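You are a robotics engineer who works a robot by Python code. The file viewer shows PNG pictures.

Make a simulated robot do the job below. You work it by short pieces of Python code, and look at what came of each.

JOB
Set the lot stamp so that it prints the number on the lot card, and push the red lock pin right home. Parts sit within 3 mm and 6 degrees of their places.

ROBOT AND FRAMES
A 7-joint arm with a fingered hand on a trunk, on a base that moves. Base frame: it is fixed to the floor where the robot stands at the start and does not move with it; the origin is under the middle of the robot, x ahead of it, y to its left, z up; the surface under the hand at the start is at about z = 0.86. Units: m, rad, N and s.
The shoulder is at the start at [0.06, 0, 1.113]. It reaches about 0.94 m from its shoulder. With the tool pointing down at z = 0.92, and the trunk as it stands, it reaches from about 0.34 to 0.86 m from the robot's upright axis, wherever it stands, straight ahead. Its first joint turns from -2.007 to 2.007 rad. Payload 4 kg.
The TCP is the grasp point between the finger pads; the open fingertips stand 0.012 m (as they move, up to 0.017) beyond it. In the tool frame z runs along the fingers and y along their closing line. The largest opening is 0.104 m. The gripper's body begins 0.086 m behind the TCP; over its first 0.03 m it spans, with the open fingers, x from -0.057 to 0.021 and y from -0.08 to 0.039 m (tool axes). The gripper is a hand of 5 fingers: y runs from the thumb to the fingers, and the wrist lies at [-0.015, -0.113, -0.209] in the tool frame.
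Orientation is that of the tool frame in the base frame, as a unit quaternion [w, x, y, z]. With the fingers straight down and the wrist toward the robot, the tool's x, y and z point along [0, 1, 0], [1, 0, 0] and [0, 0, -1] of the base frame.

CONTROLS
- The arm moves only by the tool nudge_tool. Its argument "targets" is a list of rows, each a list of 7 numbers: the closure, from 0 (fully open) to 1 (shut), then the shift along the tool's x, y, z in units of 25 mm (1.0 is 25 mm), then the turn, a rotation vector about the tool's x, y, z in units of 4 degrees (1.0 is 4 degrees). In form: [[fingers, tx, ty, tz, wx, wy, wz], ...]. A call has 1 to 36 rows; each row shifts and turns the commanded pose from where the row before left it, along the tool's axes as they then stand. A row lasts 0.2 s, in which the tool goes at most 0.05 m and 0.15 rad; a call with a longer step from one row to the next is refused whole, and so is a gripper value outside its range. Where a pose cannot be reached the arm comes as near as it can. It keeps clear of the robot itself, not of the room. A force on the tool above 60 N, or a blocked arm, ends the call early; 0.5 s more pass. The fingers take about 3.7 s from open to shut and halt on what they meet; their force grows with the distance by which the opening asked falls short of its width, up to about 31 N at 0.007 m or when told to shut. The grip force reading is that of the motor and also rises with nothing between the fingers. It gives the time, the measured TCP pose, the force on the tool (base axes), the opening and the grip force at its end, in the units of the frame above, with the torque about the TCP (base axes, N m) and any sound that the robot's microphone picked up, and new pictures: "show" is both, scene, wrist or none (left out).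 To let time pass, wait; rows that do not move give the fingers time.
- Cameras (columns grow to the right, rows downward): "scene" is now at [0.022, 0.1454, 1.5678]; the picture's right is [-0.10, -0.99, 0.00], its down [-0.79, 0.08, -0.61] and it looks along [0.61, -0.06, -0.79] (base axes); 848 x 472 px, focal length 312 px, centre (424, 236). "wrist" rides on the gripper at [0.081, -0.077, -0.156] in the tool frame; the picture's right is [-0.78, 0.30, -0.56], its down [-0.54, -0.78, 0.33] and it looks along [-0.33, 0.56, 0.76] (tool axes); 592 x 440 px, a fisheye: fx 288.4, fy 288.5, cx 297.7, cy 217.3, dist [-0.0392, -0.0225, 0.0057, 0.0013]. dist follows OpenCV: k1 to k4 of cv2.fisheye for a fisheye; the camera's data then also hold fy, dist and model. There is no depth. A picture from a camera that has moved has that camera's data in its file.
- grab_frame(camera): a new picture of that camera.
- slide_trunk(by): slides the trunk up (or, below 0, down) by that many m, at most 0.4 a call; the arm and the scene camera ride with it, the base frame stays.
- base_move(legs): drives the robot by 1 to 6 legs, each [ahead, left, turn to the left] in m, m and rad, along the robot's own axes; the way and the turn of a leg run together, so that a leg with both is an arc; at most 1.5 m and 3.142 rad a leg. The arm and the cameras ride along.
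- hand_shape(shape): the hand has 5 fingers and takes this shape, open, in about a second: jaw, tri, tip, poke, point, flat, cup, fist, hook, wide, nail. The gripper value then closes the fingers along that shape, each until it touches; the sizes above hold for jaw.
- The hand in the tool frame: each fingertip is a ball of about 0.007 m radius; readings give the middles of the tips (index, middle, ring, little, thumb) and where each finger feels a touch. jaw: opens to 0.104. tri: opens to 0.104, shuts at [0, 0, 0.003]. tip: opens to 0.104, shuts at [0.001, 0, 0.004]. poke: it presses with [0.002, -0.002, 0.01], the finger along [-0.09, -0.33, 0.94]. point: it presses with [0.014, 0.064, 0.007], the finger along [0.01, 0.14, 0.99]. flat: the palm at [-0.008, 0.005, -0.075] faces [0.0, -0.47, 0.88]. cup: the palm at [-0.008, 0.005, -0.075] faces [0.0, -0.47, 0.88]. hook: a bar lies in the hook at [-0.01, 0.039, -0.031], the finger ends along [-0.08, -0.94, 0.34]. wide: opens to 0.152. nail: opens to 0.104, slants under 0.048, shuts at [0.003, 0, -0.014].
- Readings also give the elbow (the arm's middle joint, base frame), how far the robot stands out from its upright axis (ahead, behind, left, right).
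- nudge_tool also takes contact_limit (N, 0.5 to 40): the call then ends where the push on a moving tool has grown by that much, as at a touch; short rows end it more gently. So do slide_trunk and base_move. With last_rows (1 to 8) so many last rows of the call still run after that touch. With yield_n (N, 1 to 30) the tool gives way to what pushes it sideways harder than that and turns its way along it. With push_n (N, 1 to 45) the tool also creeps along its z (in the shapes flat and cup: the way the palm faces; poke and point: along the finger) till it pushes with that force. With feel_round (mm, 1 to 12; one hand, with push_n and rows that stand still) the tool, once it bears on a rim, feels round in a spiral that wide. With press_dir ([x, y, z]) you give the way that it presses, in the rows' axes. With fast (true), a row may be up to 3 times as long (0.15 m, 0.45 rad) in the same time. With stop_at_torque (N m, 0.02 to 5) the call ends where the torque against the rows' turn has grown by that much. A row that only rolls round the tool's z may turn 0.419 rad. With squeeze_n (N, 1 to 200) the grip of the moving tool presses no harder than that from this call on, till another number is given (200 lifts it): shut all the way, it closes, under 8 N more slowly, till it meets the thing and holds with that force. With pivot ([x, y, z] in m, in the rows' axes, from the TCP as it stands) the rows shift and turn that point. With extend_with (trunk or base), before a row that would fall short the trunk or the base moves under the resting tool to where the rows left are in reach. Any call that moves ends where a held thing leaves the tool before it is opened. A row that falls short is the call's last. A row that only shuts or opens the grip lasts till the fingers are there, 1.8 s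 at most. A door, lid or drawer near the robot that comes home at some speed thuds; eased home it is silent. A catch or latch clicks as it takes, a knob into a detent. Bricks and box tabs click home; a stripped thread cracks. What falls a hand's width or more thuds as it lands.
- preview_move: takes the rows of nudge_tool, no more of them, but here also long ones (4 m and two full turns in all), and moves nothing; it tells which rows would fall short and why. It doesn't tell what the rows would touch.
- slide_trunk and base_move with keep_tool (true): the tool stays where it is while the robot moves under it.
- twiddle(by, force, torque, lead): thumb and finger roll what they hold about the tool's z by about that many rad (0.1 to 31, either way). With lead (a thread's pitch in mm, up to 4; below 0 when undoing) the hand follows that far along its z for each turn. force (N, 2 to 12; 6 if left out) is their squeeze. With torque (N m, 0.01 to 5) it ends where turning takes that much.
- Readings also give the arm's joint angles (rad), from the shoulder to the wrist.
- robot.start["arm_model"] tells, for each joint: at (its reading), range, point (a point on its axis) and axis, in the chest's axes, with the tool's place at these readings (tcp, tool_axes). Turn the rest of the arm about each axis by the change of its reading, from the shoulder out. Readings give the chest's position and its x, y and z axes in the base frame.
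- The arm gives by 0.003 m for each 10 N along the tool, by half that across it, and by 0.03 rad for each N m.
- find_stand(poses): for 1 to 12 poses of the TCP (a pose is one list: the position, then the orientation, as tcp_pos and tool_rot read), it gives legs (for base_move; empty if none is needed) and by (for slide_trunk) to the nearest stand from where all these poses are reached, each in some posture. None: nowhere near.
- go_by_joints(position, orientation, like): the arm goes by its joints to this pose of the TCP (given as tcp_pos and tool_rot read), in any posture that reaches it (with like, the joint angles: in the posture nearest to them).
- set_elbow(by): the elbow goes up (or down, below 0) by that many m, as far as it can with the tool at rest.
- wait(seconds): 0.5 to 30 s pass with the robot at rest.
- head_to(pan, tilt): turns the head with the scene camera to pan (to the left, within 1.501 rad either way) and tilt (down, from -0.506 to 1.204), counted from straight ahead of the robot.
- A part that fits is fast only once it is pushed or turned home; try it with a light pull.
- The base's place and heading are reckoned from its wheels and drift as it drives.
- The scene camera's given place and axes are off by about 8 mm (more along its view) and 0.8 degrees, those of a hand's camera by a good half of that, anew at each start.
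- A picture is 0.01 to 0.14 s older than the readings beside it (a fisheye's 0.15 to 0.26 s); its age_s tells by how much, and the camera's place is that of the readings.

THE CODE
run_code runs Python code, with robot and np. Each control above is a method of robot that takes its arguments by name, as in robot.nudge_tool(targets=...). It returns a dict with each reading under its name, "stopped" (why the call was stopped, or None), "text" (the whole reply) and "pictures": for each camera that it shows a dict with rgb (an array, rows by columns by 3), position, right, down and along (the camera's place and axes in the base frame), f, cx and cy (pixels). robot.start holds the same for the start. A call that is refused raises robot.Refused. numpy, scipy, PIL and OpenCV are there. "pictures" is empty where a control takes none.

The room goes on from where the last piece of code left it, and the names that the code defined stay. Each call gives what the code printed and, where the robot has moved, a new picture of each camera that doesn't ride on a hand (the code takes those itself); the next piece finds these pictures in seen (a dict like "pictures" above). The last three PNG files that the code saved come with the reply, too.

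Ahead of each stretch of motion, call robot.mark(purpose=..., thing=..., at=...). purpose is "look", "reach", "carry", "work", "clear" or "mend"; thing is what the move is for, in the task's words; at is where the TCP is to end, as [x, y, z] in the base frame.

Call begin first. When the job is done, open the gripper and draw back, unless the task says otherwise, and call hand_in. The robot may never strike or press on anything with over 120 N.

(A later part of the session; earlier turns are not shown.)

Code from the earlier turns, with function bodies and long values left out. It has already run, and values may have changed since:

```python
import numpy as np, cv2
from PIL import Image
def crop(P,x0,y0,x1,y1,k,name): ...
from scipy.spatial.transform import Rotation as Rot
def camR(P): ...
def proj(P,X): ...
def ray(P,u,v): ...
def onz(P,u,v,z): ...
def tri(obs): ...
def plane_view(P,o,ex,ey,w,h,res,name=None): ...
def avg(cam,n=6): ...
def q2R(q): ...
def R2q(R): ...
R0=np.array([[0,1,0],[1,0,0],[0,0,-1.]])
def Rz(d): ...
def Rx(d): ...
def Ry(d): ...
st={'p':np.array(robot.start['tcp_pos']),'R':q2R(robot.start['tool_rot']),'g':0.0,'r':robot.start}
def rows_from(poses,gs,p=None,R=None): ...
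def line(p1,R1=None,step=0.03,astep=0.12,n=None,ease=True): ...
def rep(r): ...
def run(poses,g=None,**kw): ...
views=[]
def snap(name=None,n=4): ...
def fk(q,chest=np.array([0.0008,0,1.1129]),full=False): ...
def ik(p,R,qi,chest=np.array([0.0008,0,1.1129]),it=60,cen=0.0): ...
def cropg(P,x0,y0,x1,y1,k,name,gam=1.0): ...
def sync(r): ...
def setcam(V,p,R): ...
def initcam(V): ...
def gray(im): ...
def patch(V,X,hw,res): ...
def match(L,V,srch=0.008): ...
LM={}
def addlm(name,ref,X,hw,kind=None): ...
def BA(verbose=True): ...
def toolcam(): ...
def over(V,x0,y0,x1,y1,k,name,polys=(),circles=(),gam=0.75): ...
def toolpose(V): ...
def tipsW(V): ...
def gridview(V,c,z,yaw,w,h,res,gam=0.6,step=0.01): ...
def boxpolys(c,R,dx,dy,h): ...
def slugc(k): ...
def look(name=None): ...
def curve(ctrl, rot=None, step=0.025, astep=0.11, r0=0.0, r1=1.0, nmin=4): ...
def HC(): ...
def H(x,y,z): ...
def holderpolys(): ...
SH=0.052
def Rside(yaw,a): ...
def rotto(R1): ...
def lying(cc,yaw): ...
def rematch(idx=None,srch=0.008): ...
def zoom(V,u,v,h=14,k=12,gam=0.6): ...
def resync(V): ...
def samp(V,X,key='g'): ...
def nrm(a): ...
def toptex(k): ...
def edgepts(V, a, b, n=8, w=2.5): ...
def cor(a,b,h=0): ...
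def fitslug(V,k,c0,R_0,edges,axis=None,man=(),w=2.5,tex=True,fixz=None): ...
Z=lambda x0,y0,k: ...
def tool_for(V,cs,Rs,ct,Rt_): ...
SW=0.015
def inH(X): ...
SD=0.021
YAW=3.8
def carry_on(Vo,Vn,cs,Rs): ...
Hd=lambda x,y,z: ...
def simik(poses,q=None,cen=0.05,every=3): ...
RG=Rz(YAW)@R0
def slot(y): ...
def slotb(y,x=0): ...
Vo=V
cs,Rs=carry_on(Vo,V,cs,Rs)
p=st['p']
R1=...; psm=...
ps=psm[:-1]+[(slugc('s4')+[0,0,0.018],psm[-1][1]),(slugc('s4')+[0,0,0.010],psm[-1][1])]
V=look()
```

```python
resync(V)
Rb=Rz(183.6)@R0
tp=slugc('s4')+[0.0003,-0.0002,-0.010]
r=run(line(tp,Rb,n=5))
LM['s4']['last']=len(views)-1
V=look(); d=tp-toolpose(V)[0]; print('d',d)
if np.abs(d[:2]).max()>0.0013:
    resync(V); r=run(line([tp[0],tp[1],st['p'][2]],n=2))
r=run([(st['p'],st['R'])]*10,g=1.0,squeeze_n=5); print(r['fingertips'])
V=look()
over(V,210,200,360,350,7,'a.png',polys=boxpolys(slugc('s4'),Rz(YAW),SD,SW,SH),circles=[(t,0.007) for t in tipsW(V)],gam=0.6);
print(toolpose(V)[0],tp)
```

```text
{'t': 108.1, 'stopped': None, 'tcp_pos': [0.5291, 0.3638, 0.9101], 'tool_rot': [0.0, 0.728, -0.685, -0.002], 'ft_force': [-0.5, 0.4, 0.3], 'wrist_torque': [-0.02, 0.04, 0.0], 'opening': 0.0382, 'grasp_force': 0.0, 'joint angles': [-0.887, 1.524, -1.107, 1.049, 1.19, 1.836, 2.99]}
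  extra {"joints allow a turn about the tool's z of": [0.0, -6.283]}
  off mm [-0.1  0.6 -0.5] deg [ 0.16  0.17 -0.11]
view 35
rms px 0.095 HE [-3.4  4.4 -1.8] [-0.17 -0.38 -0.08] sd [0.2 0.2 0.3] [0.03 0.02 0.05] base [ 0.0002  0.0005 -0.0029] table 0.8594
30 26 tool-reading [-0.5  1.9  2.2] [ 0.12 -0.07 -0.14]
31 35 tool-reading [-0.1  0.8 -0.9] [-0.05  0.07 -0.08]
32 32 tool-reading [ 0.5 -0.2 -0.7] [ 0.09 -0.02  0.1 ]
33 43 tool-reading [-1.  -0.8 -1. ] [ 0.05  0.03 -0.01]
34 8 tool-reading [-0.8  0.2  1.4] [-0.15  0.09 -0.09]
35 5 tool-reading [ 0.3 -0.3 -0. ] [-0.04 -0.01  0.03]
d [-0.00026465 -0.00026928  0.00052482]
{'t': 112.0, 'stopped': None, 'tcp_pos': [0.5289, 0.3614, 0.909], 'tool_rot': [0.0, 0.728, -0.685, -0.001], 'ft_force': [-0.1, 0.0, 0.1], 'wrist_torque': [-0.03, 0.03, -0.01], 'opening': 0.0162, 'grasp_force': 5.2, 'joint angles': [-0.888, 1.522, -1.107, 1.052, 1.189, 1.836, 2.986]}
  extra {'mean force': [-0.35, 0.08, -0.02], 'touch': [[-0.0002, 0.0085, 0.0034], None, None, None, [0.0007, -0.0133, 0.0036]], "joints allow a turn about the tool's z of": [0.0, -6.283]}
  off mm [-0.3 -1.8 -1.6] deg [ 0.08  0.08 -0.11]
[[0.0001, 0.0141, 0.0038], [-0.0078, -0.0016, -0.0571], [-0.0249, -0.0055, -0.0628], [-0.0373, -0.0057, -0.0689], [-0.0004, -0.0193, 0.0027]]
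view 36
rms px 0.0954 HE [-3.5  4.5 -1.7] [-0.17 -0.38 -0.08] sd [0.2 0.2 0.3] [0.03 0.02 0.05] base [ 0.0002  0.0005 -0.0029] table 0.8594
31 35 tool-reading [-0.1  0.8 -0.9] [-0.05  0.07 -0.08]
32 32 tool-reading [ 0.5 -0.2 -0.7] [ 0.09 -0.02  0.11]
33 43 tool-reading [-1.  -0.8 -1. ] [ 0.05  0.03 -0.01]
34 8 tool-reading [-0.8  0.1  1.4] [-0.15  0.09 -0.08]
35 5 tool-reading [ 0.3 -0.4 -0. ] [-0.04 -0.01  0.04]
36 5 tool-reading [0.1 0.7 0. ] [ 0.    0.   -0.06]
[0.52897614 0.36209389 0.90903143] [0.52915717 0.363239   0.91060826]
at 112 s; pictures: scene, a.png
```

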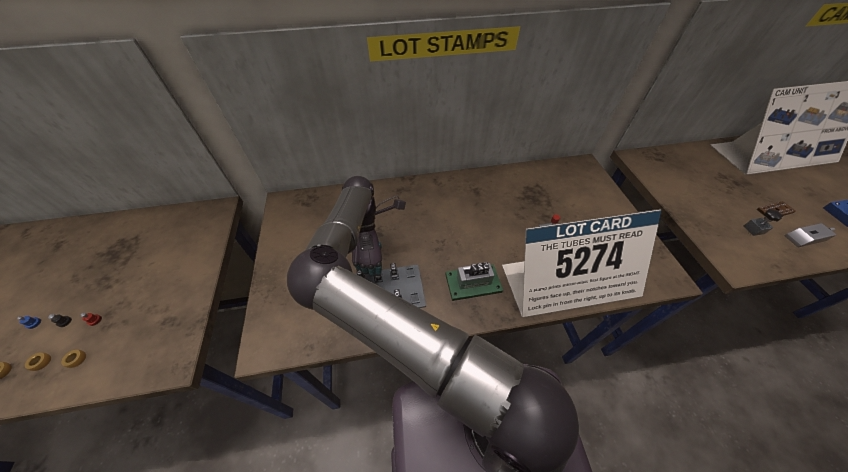

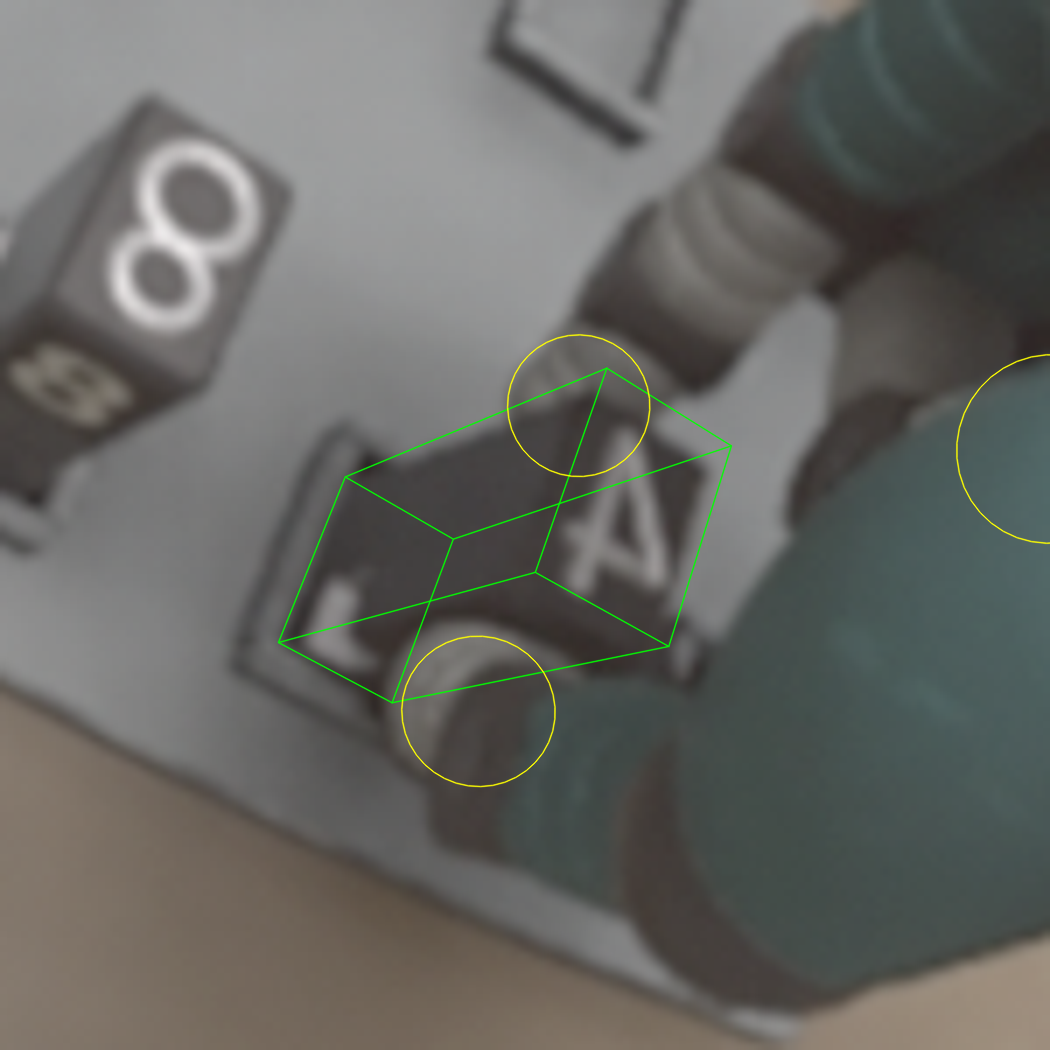

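```python
resync(V); p=st['p']
robot.mark(purpose='carry',thing='type slug 4',at=list(map(float,H(0.002,0.024,0.014))))
tgt=H(0.002,0.029,SH-0.011+0.007)
ps0=[(p+[0,0,d],st['R']) for d in(0.0015,0.004,0.008,0.014,0.022,0.032,0.043,0.052,0.058)]
r=run(ps0); print(r['fingertips'])
if not r['stopped']:
    p=st['p']; rv=rotto(RG); 
    if rv[2]<0: rv=rv*(1-2*np.pi/np.linalg.norm(rv))
    ps=curve([p+[0,-0.003,0.024],tgt+[0.01,0.08,0.02],tgt+[0,0.005,0.015],tgt],rv,step=0.018,astep=0.12,r0=0.02,r1=0.8)
    print(len(ps),np.array([a for a,b in ps]).round(3)[::3])
    pv=robot.preview_move(targets=rows_from(ps,[1]*40)); print(pv['text'])
    if pv['text'].startswith('every'):
        r=run(ps); print(r['fingertips'])
        V=look()
        p,Rt=toolpose(V); cs=p+Rt@[0,-0.002,-0.011]; Rs=Rz(YAW)
        E0=[(cor(1,.8),cor(1,-.8)),(cor(.85,-1),cor(0,-1)),(cor(1,1,0.003),cor(1,1,0.045)),(cor(.8,1,SH),cor(-.8,1,SH))]
        cs,Rs=fitslug(V,'s4',cs,Rs,E0,0,w=3.5,tex=False); print('top',inH(cs),'foot',inH(cs-Rs[:,2]*SH))
        over(V,210,220,340,340,9,'a.png',polys=boxpolys(cs,Rs,SD,SW,SH)+holderpolys()[:1]+slot(0.0072),gam=0.6);
```

```text
{'t': 114.4, 'stopped': None, 'tcp_pos': [0.5297, 0.3608, 0.9692], 'tool_rot': [0.0, 0.728, -0.685, -0.001], 'ft_force': [0.8, -0.3, -0.7], 'wrist_torque': [-0.04, -0.03, -0.02], 'opening': 0.0162, 'grasp_force': 4.9, 'joint angles': [-0.916, 1.436, -1.169, 1.1, 1.152, 1.92, 2.967]}
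  extra {'touch': [[0.0006, 0.0088, 0.004], None, None, None, [-0.0003, -0.0131, 0.003]], "joints allow a turn about the tool's z of": [0.0, -6.283]}
  off mm [ 0.7 -1.3  2.2] deg [-0.   -0.    0.06]
[[0.0001, 0.0141, 0.0038], [-0.0078, -0.0016, -0.0571], [-0.0249, -0.0055, -0.0628], [-0.0373, -0.0057, -0.0689], [-0.0004, -0.0193, 0.0027]]
31 [[0.529 0.361 0.971]
 [0.525 0.341 0.985]
 [0.52  0.316 0.99 ]
 [0.514 0.288 0.992]
 [0.508 0.258 0.993]
 [0.503 0.232 0.993]
 [0.499 0.208 0.994]
 [0.495 0.186 0.993]
 [0.492 0.165 0.993]
 [0.488 0.136 0.989]
 [0.485 0.114 0.975]]
every row is in reach
fingertips at the last pose, as now bent (base frame): [[0.5, 0.115, 0.97], [0.485, 0.105, 1.031], [0.482, 0.088, 1.037], [0.483, 0.076, 1.043], [0.468, 0.112, 0.971]]
{'t': 121.2, 'stopped': None, 'tcp_pos': [0.4866, 0.1137, 0.974], 'tool_rot': [-0.002, 0.684, 0.73, 0.001], 'ft_force': [-0.2, 0.9, -1.0], 'wrist_torque': [0.03, 0.01, 0.02], 'opening': 0.0162, 'grasp_force': 4.7, 'joint angles': [-0.017, 0.6, -0.216, 2.3, -0.559, -0.457, 0.407]}
  extra {'touch': [[-0.0004, 0.0095, 0.004], None, None, None, [-0.0009, -0.013, 0.0029]], "joints allow a turn about the tool's z of": [4.014, -5.76]}
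  off mm [ 1.2 -0.7 -0.6] deg [ 0.24  0.09 -0.07]
[[0.0001, 0.0141, 0.0038], [-0.0078, -0.0016, -0.0571], [-0.0249, -0.0055, -0.0628], [-0.0373, -0.0057, -0.0689], [-0.0004, -0.0193, 0.0027]]
view 37
rms px 0.0976 HE [-3.4  4.4 -1.7] [-0.17 -0.38 -0.08] sd [0.2 0.2 0.3] [0.03 0.02 0.05] base [ 0.0002  0.0005 -0.0029] table 0.8594
32 32 tool-reading [ 0.5 -0.2 -0.7] [ 0.09 -0.01  0.1 ]
33 43 tool-reading [-1.  -0.8 -1. ] [ 0.05  0.03 -0.01]
34 8 tool-reading [-0.8  0.1  1.4] [-0.15  0.09 -0.08]
35 5 tool-reading [ 0.3 -0.4 -0. ] [-0.04 -0.01  0.04]
36 5 tool-reading [0.1 0.7 0. ] [ 0.    0.   -0.06]
37 41 tool-reading [-0.1  0.3  0. ] [-0.01 -0.07  0.01]
fit n 24 edge rms 0.94 ncc 0.46 top [0.4848 0.113  0.9833] rot [ 0.3  0.6 -0.7] pinch in slug [ -0.8   0.7 -12.5]
top [ 1.3 27.7 56.7] foot [ 0.7 28.   4.7]
at 121 s; pictures: scene, a.png
```

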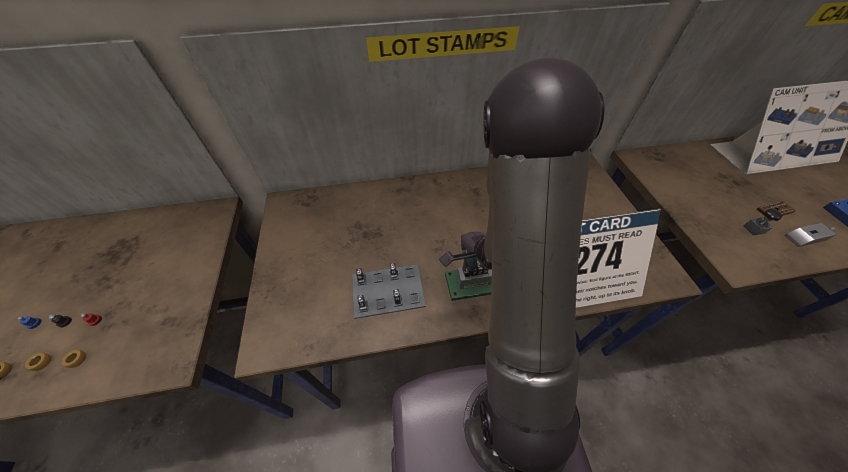

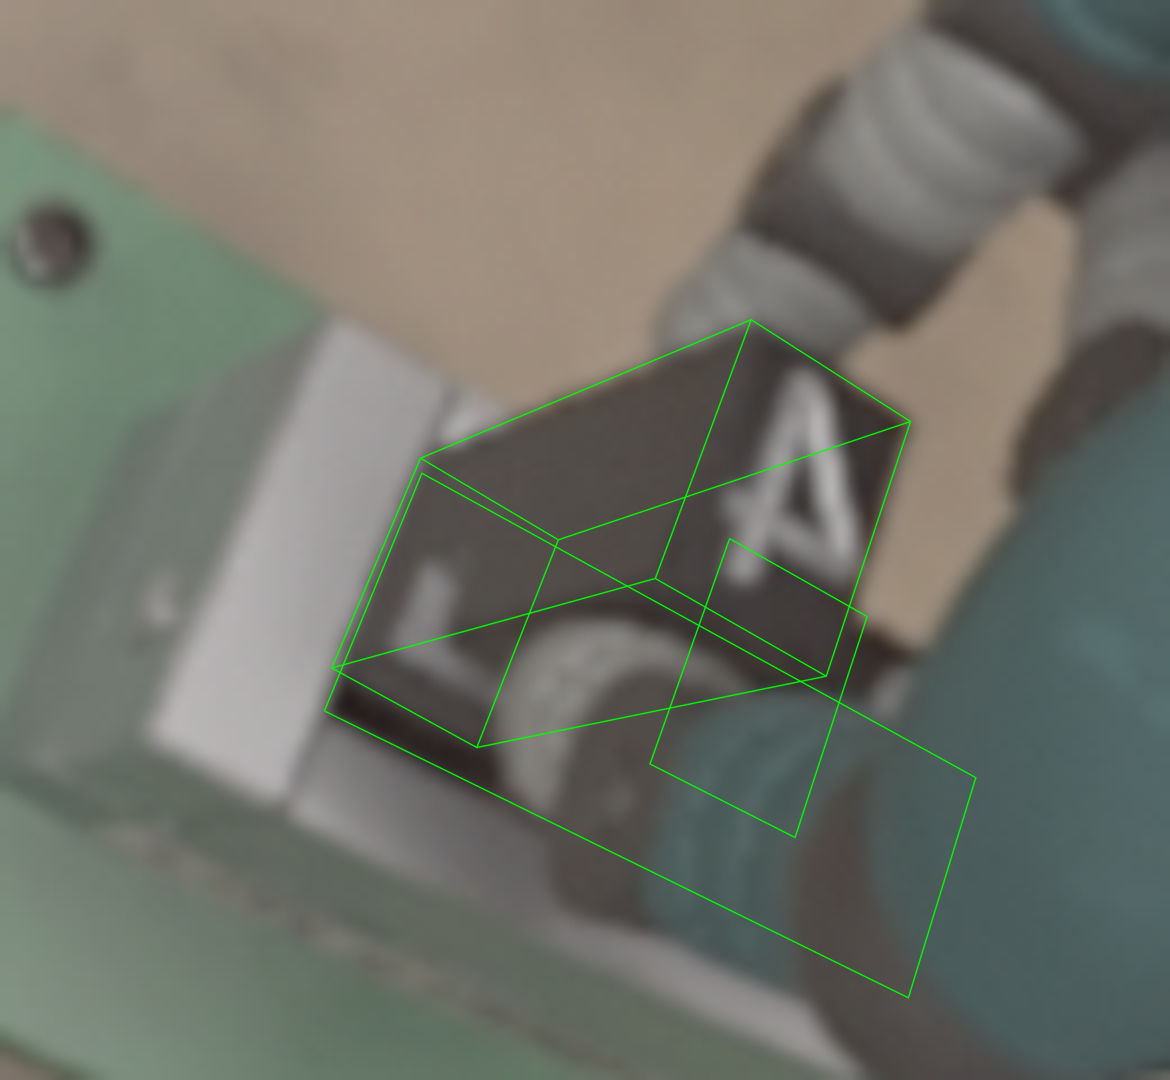

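```python
resync(V)
Rs_=Rz(YAW)@Rot.from_rotvec(np.radians([0.3,0.6,-0.3])).as_matrix()
p1,R1=tool_for(V,cs,Rs_,H(-0.0002,0.0232,SH+0.003),Rz(YAW))
ps=line(p1,R1,n=3)+[(p1-[0,0,0.002*i],R1) for i in range(1,6)]
r=run(ps+[ps[-1]]*2,contact_limit=3)
Vo=V; V=look(); cs,Rs=carry_on(Vo,V,cs,Rs)
print('top',inH(cs),'foot',inH(cs-Rs[:,2]*SH))
over(V,210,220,340,340,9,'a.png',polys=boxpolys(cs,Rs,SD,SW,SH)+holderpolys()[:1]+slot(0.0072),gam=0.6);
```

```text
{'t': 123.6, 'stopped': None, 'tcp_pos': [0.4868, 0.1085, 0.9633], 'tool_rot': [0.006, 0.68, 0.733, 0.005], 'ft_force': [1.0, 0.3, -0.3], 'wrist_torque': [0.0, -0.02, -0.01], 'opening': 0.0162, 'grasp_force': 5.4, 'joint angles': [-0.012, 0.651, -0.232, 2.3, -0.543, -0.527, 0.372]}
  extra {'mean force': [0.19, 0.21, -1.35], 'touch': [[0.0017, 0.0086, 0.004], None, None, None, [0.0006, -0.0129, 0.0027]], "joints allow a turn about the tool's z of": [4.014, -5.76]}
  off mm [ 1.4 -0.9  0.9] deg [-0.02 -0.29  0.26]
view 38
rms px 0.09960000000000001 HE [-3.4  4.4 -1.7] [-0.17 -0.38 -0.09] sd [0.2 0.2 0.3] [0.03 0.02 0.05] base [ 0.0001  0.0006 -0.003 ] table 0.8594
33 43 tool-reading [-0.9 -0.8 -1. ] [ 0.04  0.03 -0.01]
34 8 tool-reading [-0.8  0.1  1.4] [-0.15  0.09 -0.08]
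35 5 tool-reading [ 0.3 -0.4  0. ] [-0.04 -0.01  0.04]
36 5 tool-reading [0.1 0.7 0. ] [ 0.    0.01 -0.06]
37 41 tool-reading [-0.1  0.3  0.1] [-0.01 -0.08  0.01]
38 41 tool-reading [-1.   0.7 -0.8] [ 0.06  0.02 -0.08]
top [ 0.  23.  45.1] foot [ 0.2 23.  -6.9]
at 124 s; pictures: scene, a.png
```

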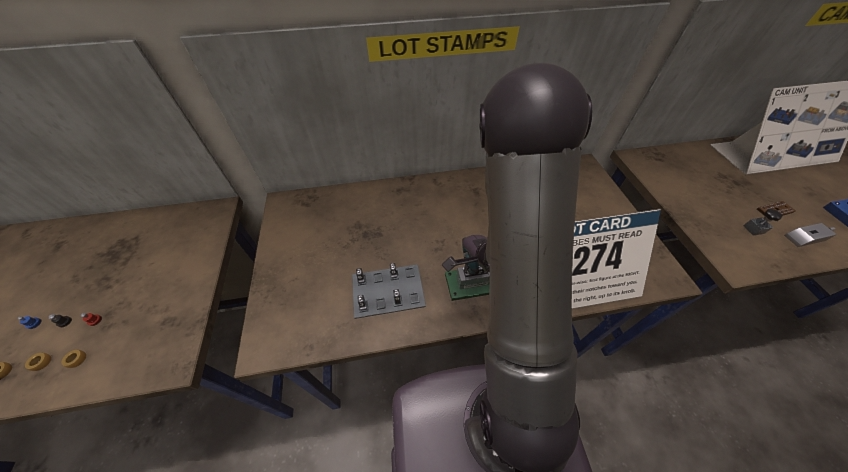

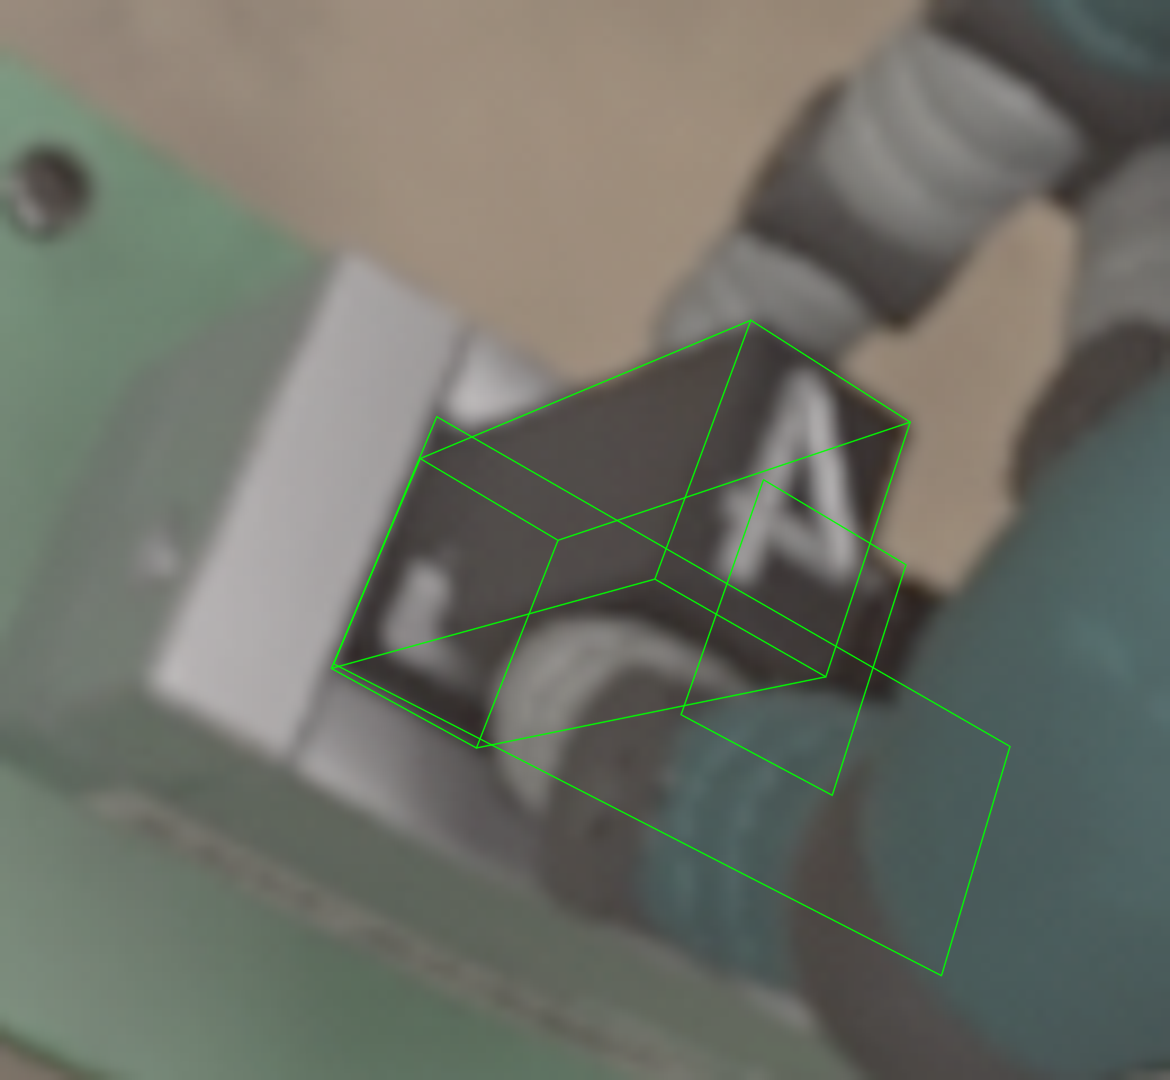

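```python
p=st['p']
ps=[(p+Hd(0,0.0004,-d),st['R']) for d in(0.002,0.005,0.008,0.011,0.014,0.0165,0.0185,0.020)]
r=run(ps+[ps[-1]]*2,contact_limit=3)
Vo=V; V=look(); cs,Rs=carry_on(Vo,V,cs,Rs)
print('top',inH(cs),'foot',inH(cs-Rs[:,2]*SH))
over(V,210,220,340,340,9,'a.png',polys=boxpolys(cs,Rs,SD,SW,SH)+holderpolys()[:1]+slot(0.0072),gam=0.6);
```

```text
{'t': 125.8, 'stopped': None, 'tcp_pos': [0.4846, 0.1094, 0.9437], 'tool_rot': [0.006, 0.68, 0.733, 0.005], 'ft_force': [0.3, 0.6, -1.7], 'wrist_torque': [0.03, 0.0, -0.01], 'opening': 0.0152, 'grasp_force': 5.1, 'joint angles': [-0.023, 0.728, -0.241, 2.286, -0.499, -0.585, 0.344]}
  extra {'mean force': [-0.39, 0.85, -0.76], 'touch': [[0.0011, 0.0074, 0.0041], None, None, None, [0.0012, -0.0143, 0.0029]], "joints allow a turn about the tool's z of": [4.014, -5.76]}
  off mm [-0.8 -0.4  1.3] deg [-0.02 -0.29  0.26]
view 39
rms px 0.10260000000000001 HE [-3.4  4.5 -1.7] [-0.17 -0.37 -0.08] sd [0.2 0.2 0.3] [0.03 0.02 0.05] base [ 0.0001  0.0006 -0.003 ] table 0.8595
34 8 tool-reading [-0.8  0.1  1.4] [-0.15  0.09 -0.08]
35 5 tool-reading [ 0.3 -0.4  0. ] [-0.04 -0.01  0.04]
36 5 tool-reading [0.1 0.7 0.1] [-0.    0.01 -0.05]
37 41 tool-reading [-0.1  0.3  0.1] [-0.01 -0.08  0.02]
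38 41 tool-reading [-1.1  0.7 -0.7] [ 0.05  0.02 -0.07]
39 42 tool-reading [ 0.7 -0.1 -1.2] [ 0.06  0.   -0.08]
top [-0.4 23.1 25. ] foot [ -0.1  23.1 -27. ]
at 126 s; pictures: scene, a.png
```

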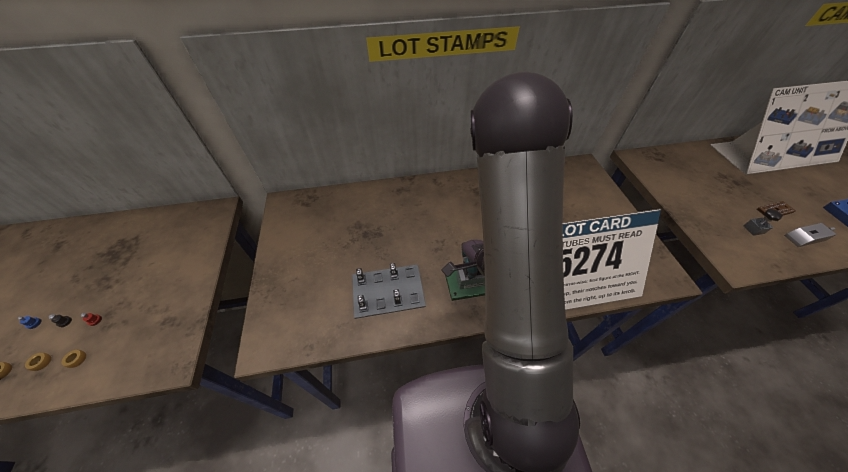

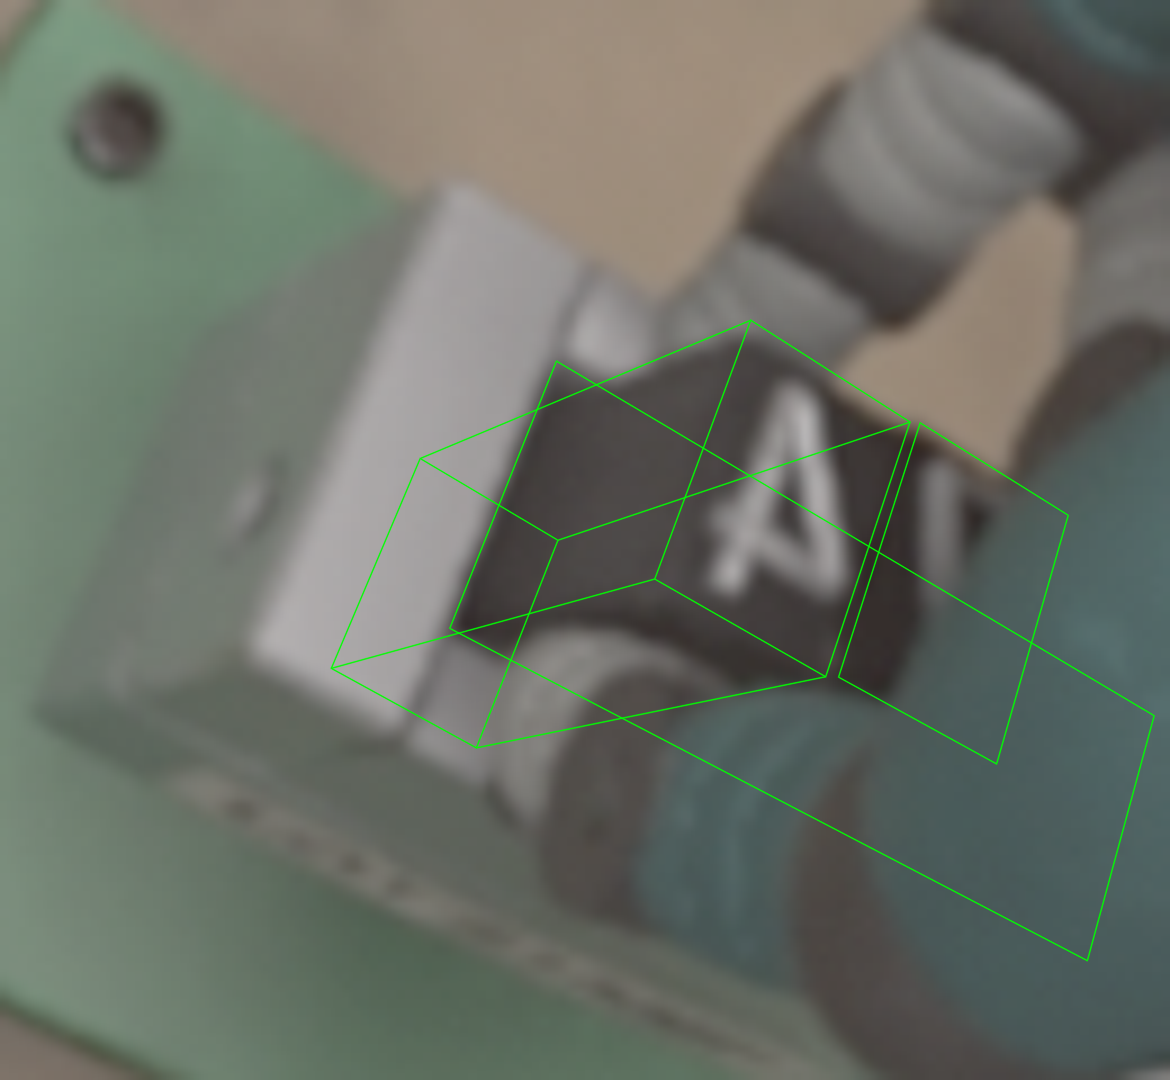

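```python
p=st['p']
robot.mark(purpose='clear',thing='type slug 4',at=list(map(float,p+[0.02,0.0,0.05])))
r=run([(p,st['R'])],g=0.62)
r=run(curve([p+[0,0,0.04],p+[0.02,0.0,0.05]],step=0.015))
V=look()
over(V,190,220,340,370,7,'a.png',polys=holderpolys()[:1],gam=0.6);
over(views[16],230,60,310,160,10,'b.png',gam=0.7);
over(views[15],295,10,505,170,6,'c.png',gam=0.7);
```

```text
{'t': 127.2, 'stopped': None, 'tcp_pos': [0.4846, 0.1092, 0.944], 'tool_rot': [0.006, 0.68, 0.733, 0.005], 'ft_force': [-0.2, -0.3, -0.7], 'wrist_torque': [0.01, 0.05, 0.0], 'opening': 0.0387, 'grasp_force': 0.1, 'joint angles': [-0.023, 0.726, -0.241, 2.286, -0.499, -0.585, 0.344]}
  extra {'mean force': [0.28, 0.41, -0.17], "joints allow a turn about the tool's z of": [4.014, -5.76]}
  off mm [-0.8 -0.6  1.6] deg [-0.02 -0.29  0.26]
{'t': 129.0, 'stopped': None, 'tcp_pos': [0.5056, 0.1084, 0.9918], 'tool_rot': [0.006, 0.68, 0.733, 0.005], 'ft_force': [0.0, -0.8, 0.0], 'wrist_torque': [0.01, 0.0, -0.02], 'opening': 0.0387, 'grasp_force': 0.0, 'joint angles': [0.04, 0.553, -0.166, 2.253, -0.637, -0.386, 0.454]}
  extra {"joints allow a turn about the tool's z of": [4.014, -5.76]}
  off mm [ 0.2 -1.4 -0.6] deg [-0.02 -0.29  0.26]
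view 40
rms px 0.10220000000000001 HE [-3.4  4.4 -1.7] [-0.16 -0.37 -0.09] sd [0.2 0.2 0.3] [0.03 0.02 0.05] base [ 0.      0.0006 -0.0031] table 0.8594
35 5 tool-reading [ 0.3 -0.4  0. ] [-0.04 -0.01  0.04]
36 5 tool-reading [0.1 0.7 0. ] [-0.    0.01 -0.06]
37 41 tool-reading [-0.1  0.3  0.1] [-0.02 -0.08  0.02]
38 41 tool-reading [-1.   0.7 -0.7] [ 0.05  0.02 -0.07]
39 42 tool-reading [ 0.8 -0.2 -1.2] [ 0.06  0.   -0.07]
40 40 tool-reading [-1.   0.3 -0.1] [ 0.09  0.01 -0.05]
at 129 s; pictures: scene, a.png, b.png, c.png
```

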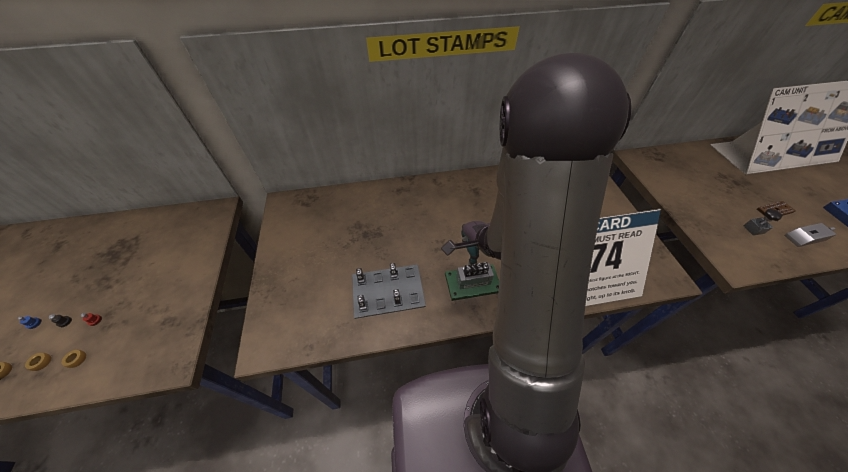

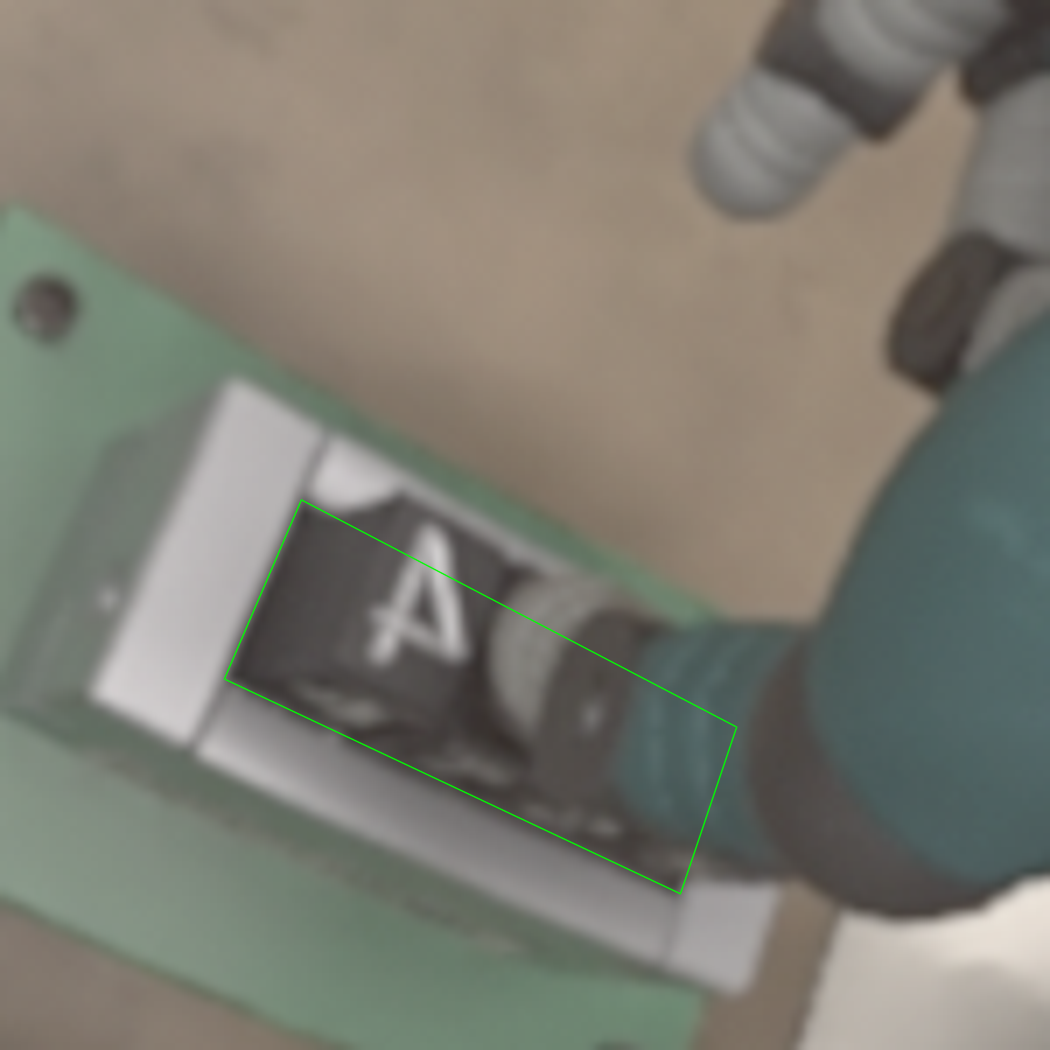

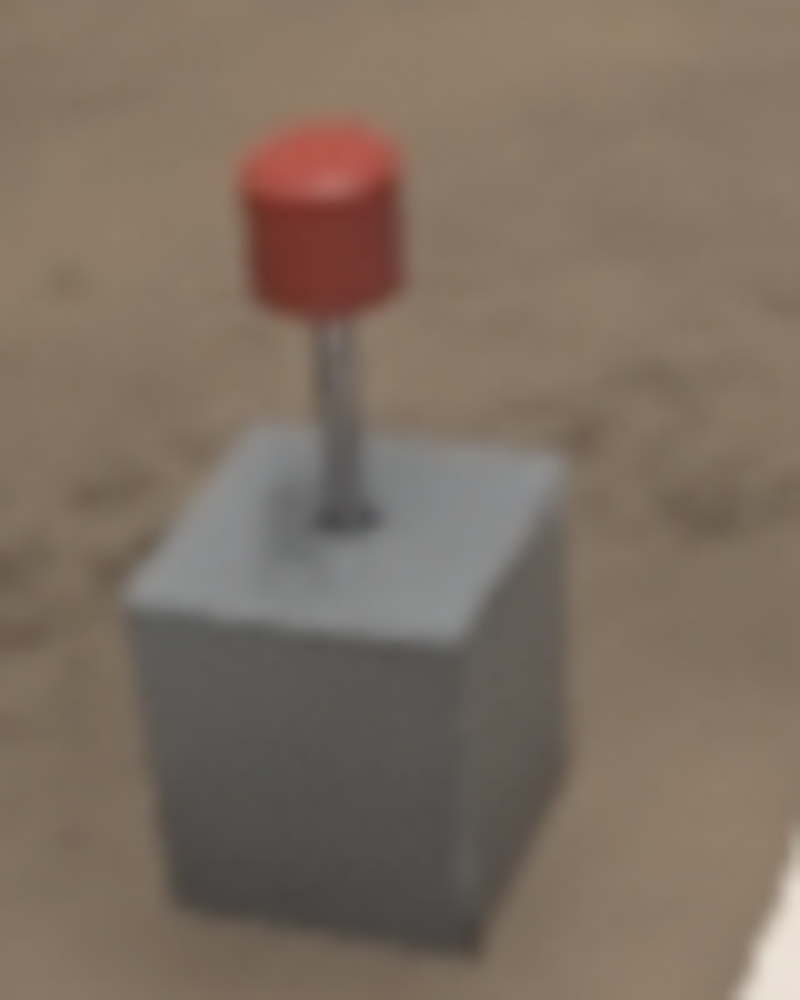

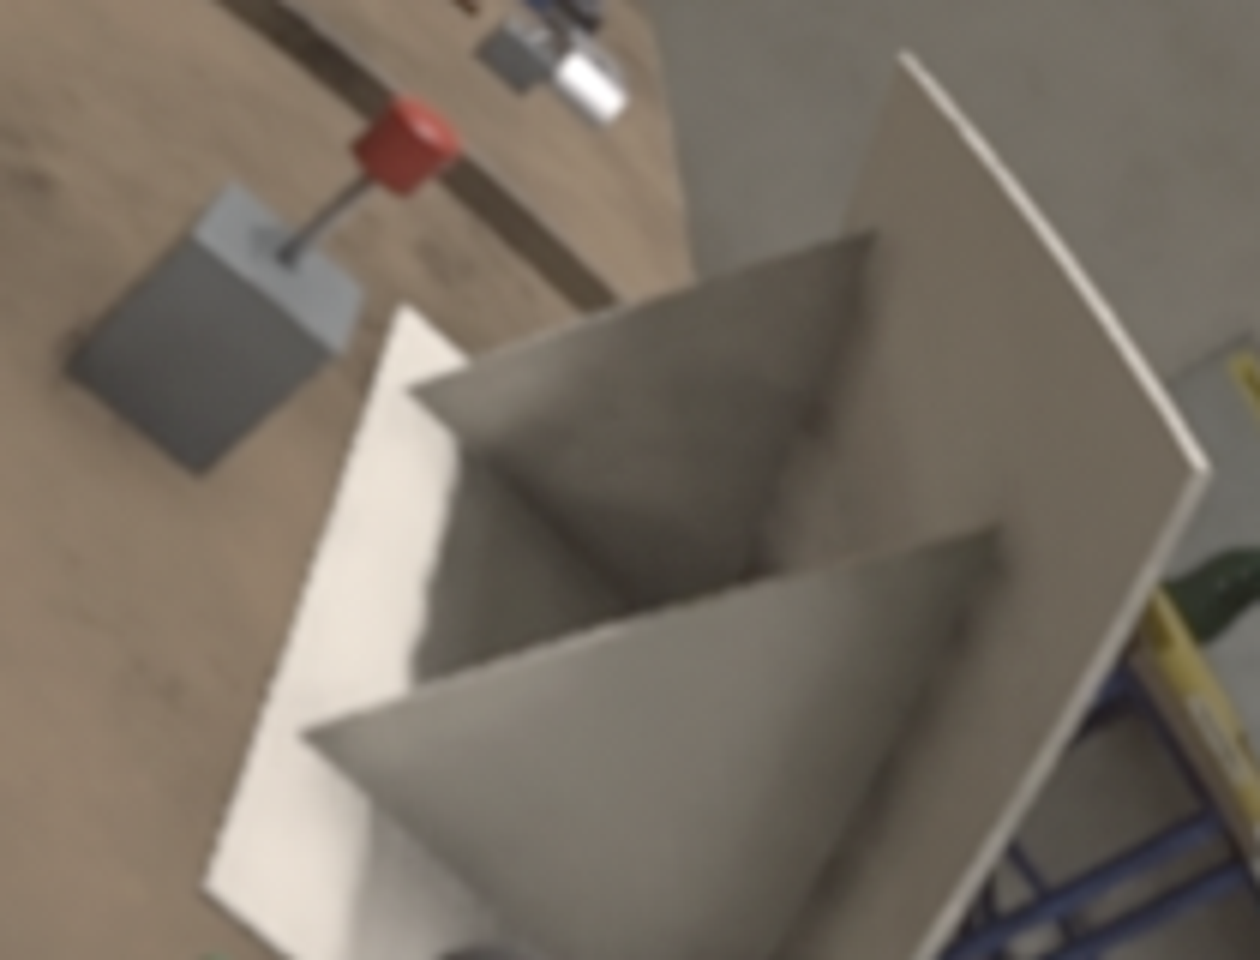

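```python
z16=Z(230,60,10); z15=Z(295,10,6); z8=Z(325,20,14); z0=Z(200,220,8); f2=Z(0,0,2)
pts={'knobtop':{0:z0(1252,255),8:z8(1218,474),16:z16(322,163),15:z15(432,124)},
'hole':{0:z0(1050,335),8:z8(700,452),16:z16(346,518),15:z15(285,261)},
'blockBL':{0:z0(988,183),8:z8(645,335),16:z16(122,600),15:z15(193,235)},
'blockFL':{8:z8(700,718),16:z16(463,643),15:z15(337,356)},
'cardTL':{0:z0(728,225),8:f2(974,369),15:z15(1205,468),16:f2(636,90)},
'gusTop':{8:f2(892,320),15:z15(1002,522)},'gusB':{8:LM['gusB']['obs'][8],7:LM['gusB']['obs'][7],15:z15(298,735),16:Z(200,190,7)(683,55)},
'cardFL':{0:f2(358,733),1:f2(522,822),23:f2(552,862)}}
G={}
for k,m in pts.items():
    X,e=tri([(views[v],*uv) for v,uv in m.items()]); G[k]=X; print(k,X.round(4),inH(X),e)
# vertical views through the pin, and of the holder's end walls
def vview(V,c,ex,w,h,res,gam=0.6,step=0.01):
    ex=np.array(ex,float); ey=np.array([0,0,-1.]); im=plane_view(V,c-ex*w/2-ey*h/2,ex,ey,w,h,res); im=(255*(im/255.)**gam).astype(np.uint8)
    for a in np.arange(-20,21)*step:
        for b in np.arange(-20,21)*step: cv2.circle(im,(int(round((w/2+a)/res)),int(round((h/2+b)/res))),2 if a==0 and b==0 else 1,(0,255,0),-1)
    return im
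def facing(V,c): d=c-V['position']; e=np.cross(d,[0,0,1.]); return e/np.linalg.norm(e)
c=G['hole']+[0,0,0.03]
Image.fromarray(np.hstack([vview(views[v],c,facing(views[v],c),0.045,0.08,0.0001) for v in(8,15,16)])).save('a.png')
Image.fromarray(np.vstack([np.hstack([vview(views[v],H(0,y,-0.02),Hd(-1,0,0),0.048,0.05,0.0001) for v in(3,4,5)]) for y in(0.047,-0.0315)])).save('b.png')
```

```text
knobtop [ 0.6148 -0.1762  0.979 ] [ 111.7 -269.5   52.4] [array([0.4, 0.8]), array([0.3, 0.5]), array([-1.3, -0.2]), array([-0.5,  0.4])]
hole [ 0.6141 -0.1766  0.9197] [ 111.  -269.8   -7. ] [array([0.4, 0. ]), array([0.2, 0.2]), array([-0.1,  0.3]), array([-0.2,  0.1])]
blockBL [ 0.6367 -0.1509  0.9182] [ 135.2 -245.7   -8.5] [array([-0.3,  0.3]), array([ 0.6, -0.4]), array([0.1, 0.2]), array([-0.3,  0. ])]
blockFL [ 0.5873 -0.1554  0.9181] [  85.7 -246.9   -8.5] [array([-0.4,  0.2]), array([-0.3, -0.2]), array([ 0.2, -0.1])]
cardTL [ 0.496  -0.0196  1.0895] [   3.6 -105.3  162.9] [array([ 0.4, -0.1]), array([0.5, 0.4]), array([-1. ,  0.4]), array([ 0.4, -0.6])]
gusTop [ 0.4727 -0.0943  1.0372] [ -24.6 -178.3  110.6] [array([ 0.7, -0.8]), array([-0. ,  1.3])]
gusB [ 0.5314 -0.0862  0.8629] [  34.5 -174.2  -63.8] [array([-0. , -0.1]), array([-0. , -0.4]), array([0.1, 0.2]), array([ 0.4, -0.2])]
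cardFL [ 0.3658 -0.0303  0.8604] [-127.1 -107.4  -66.3] [array([0.1, 0.2]), array([-0.7, -0.6]), array([0.9, 0.6])]
at 129 s; pictures: a.png, b.png
```

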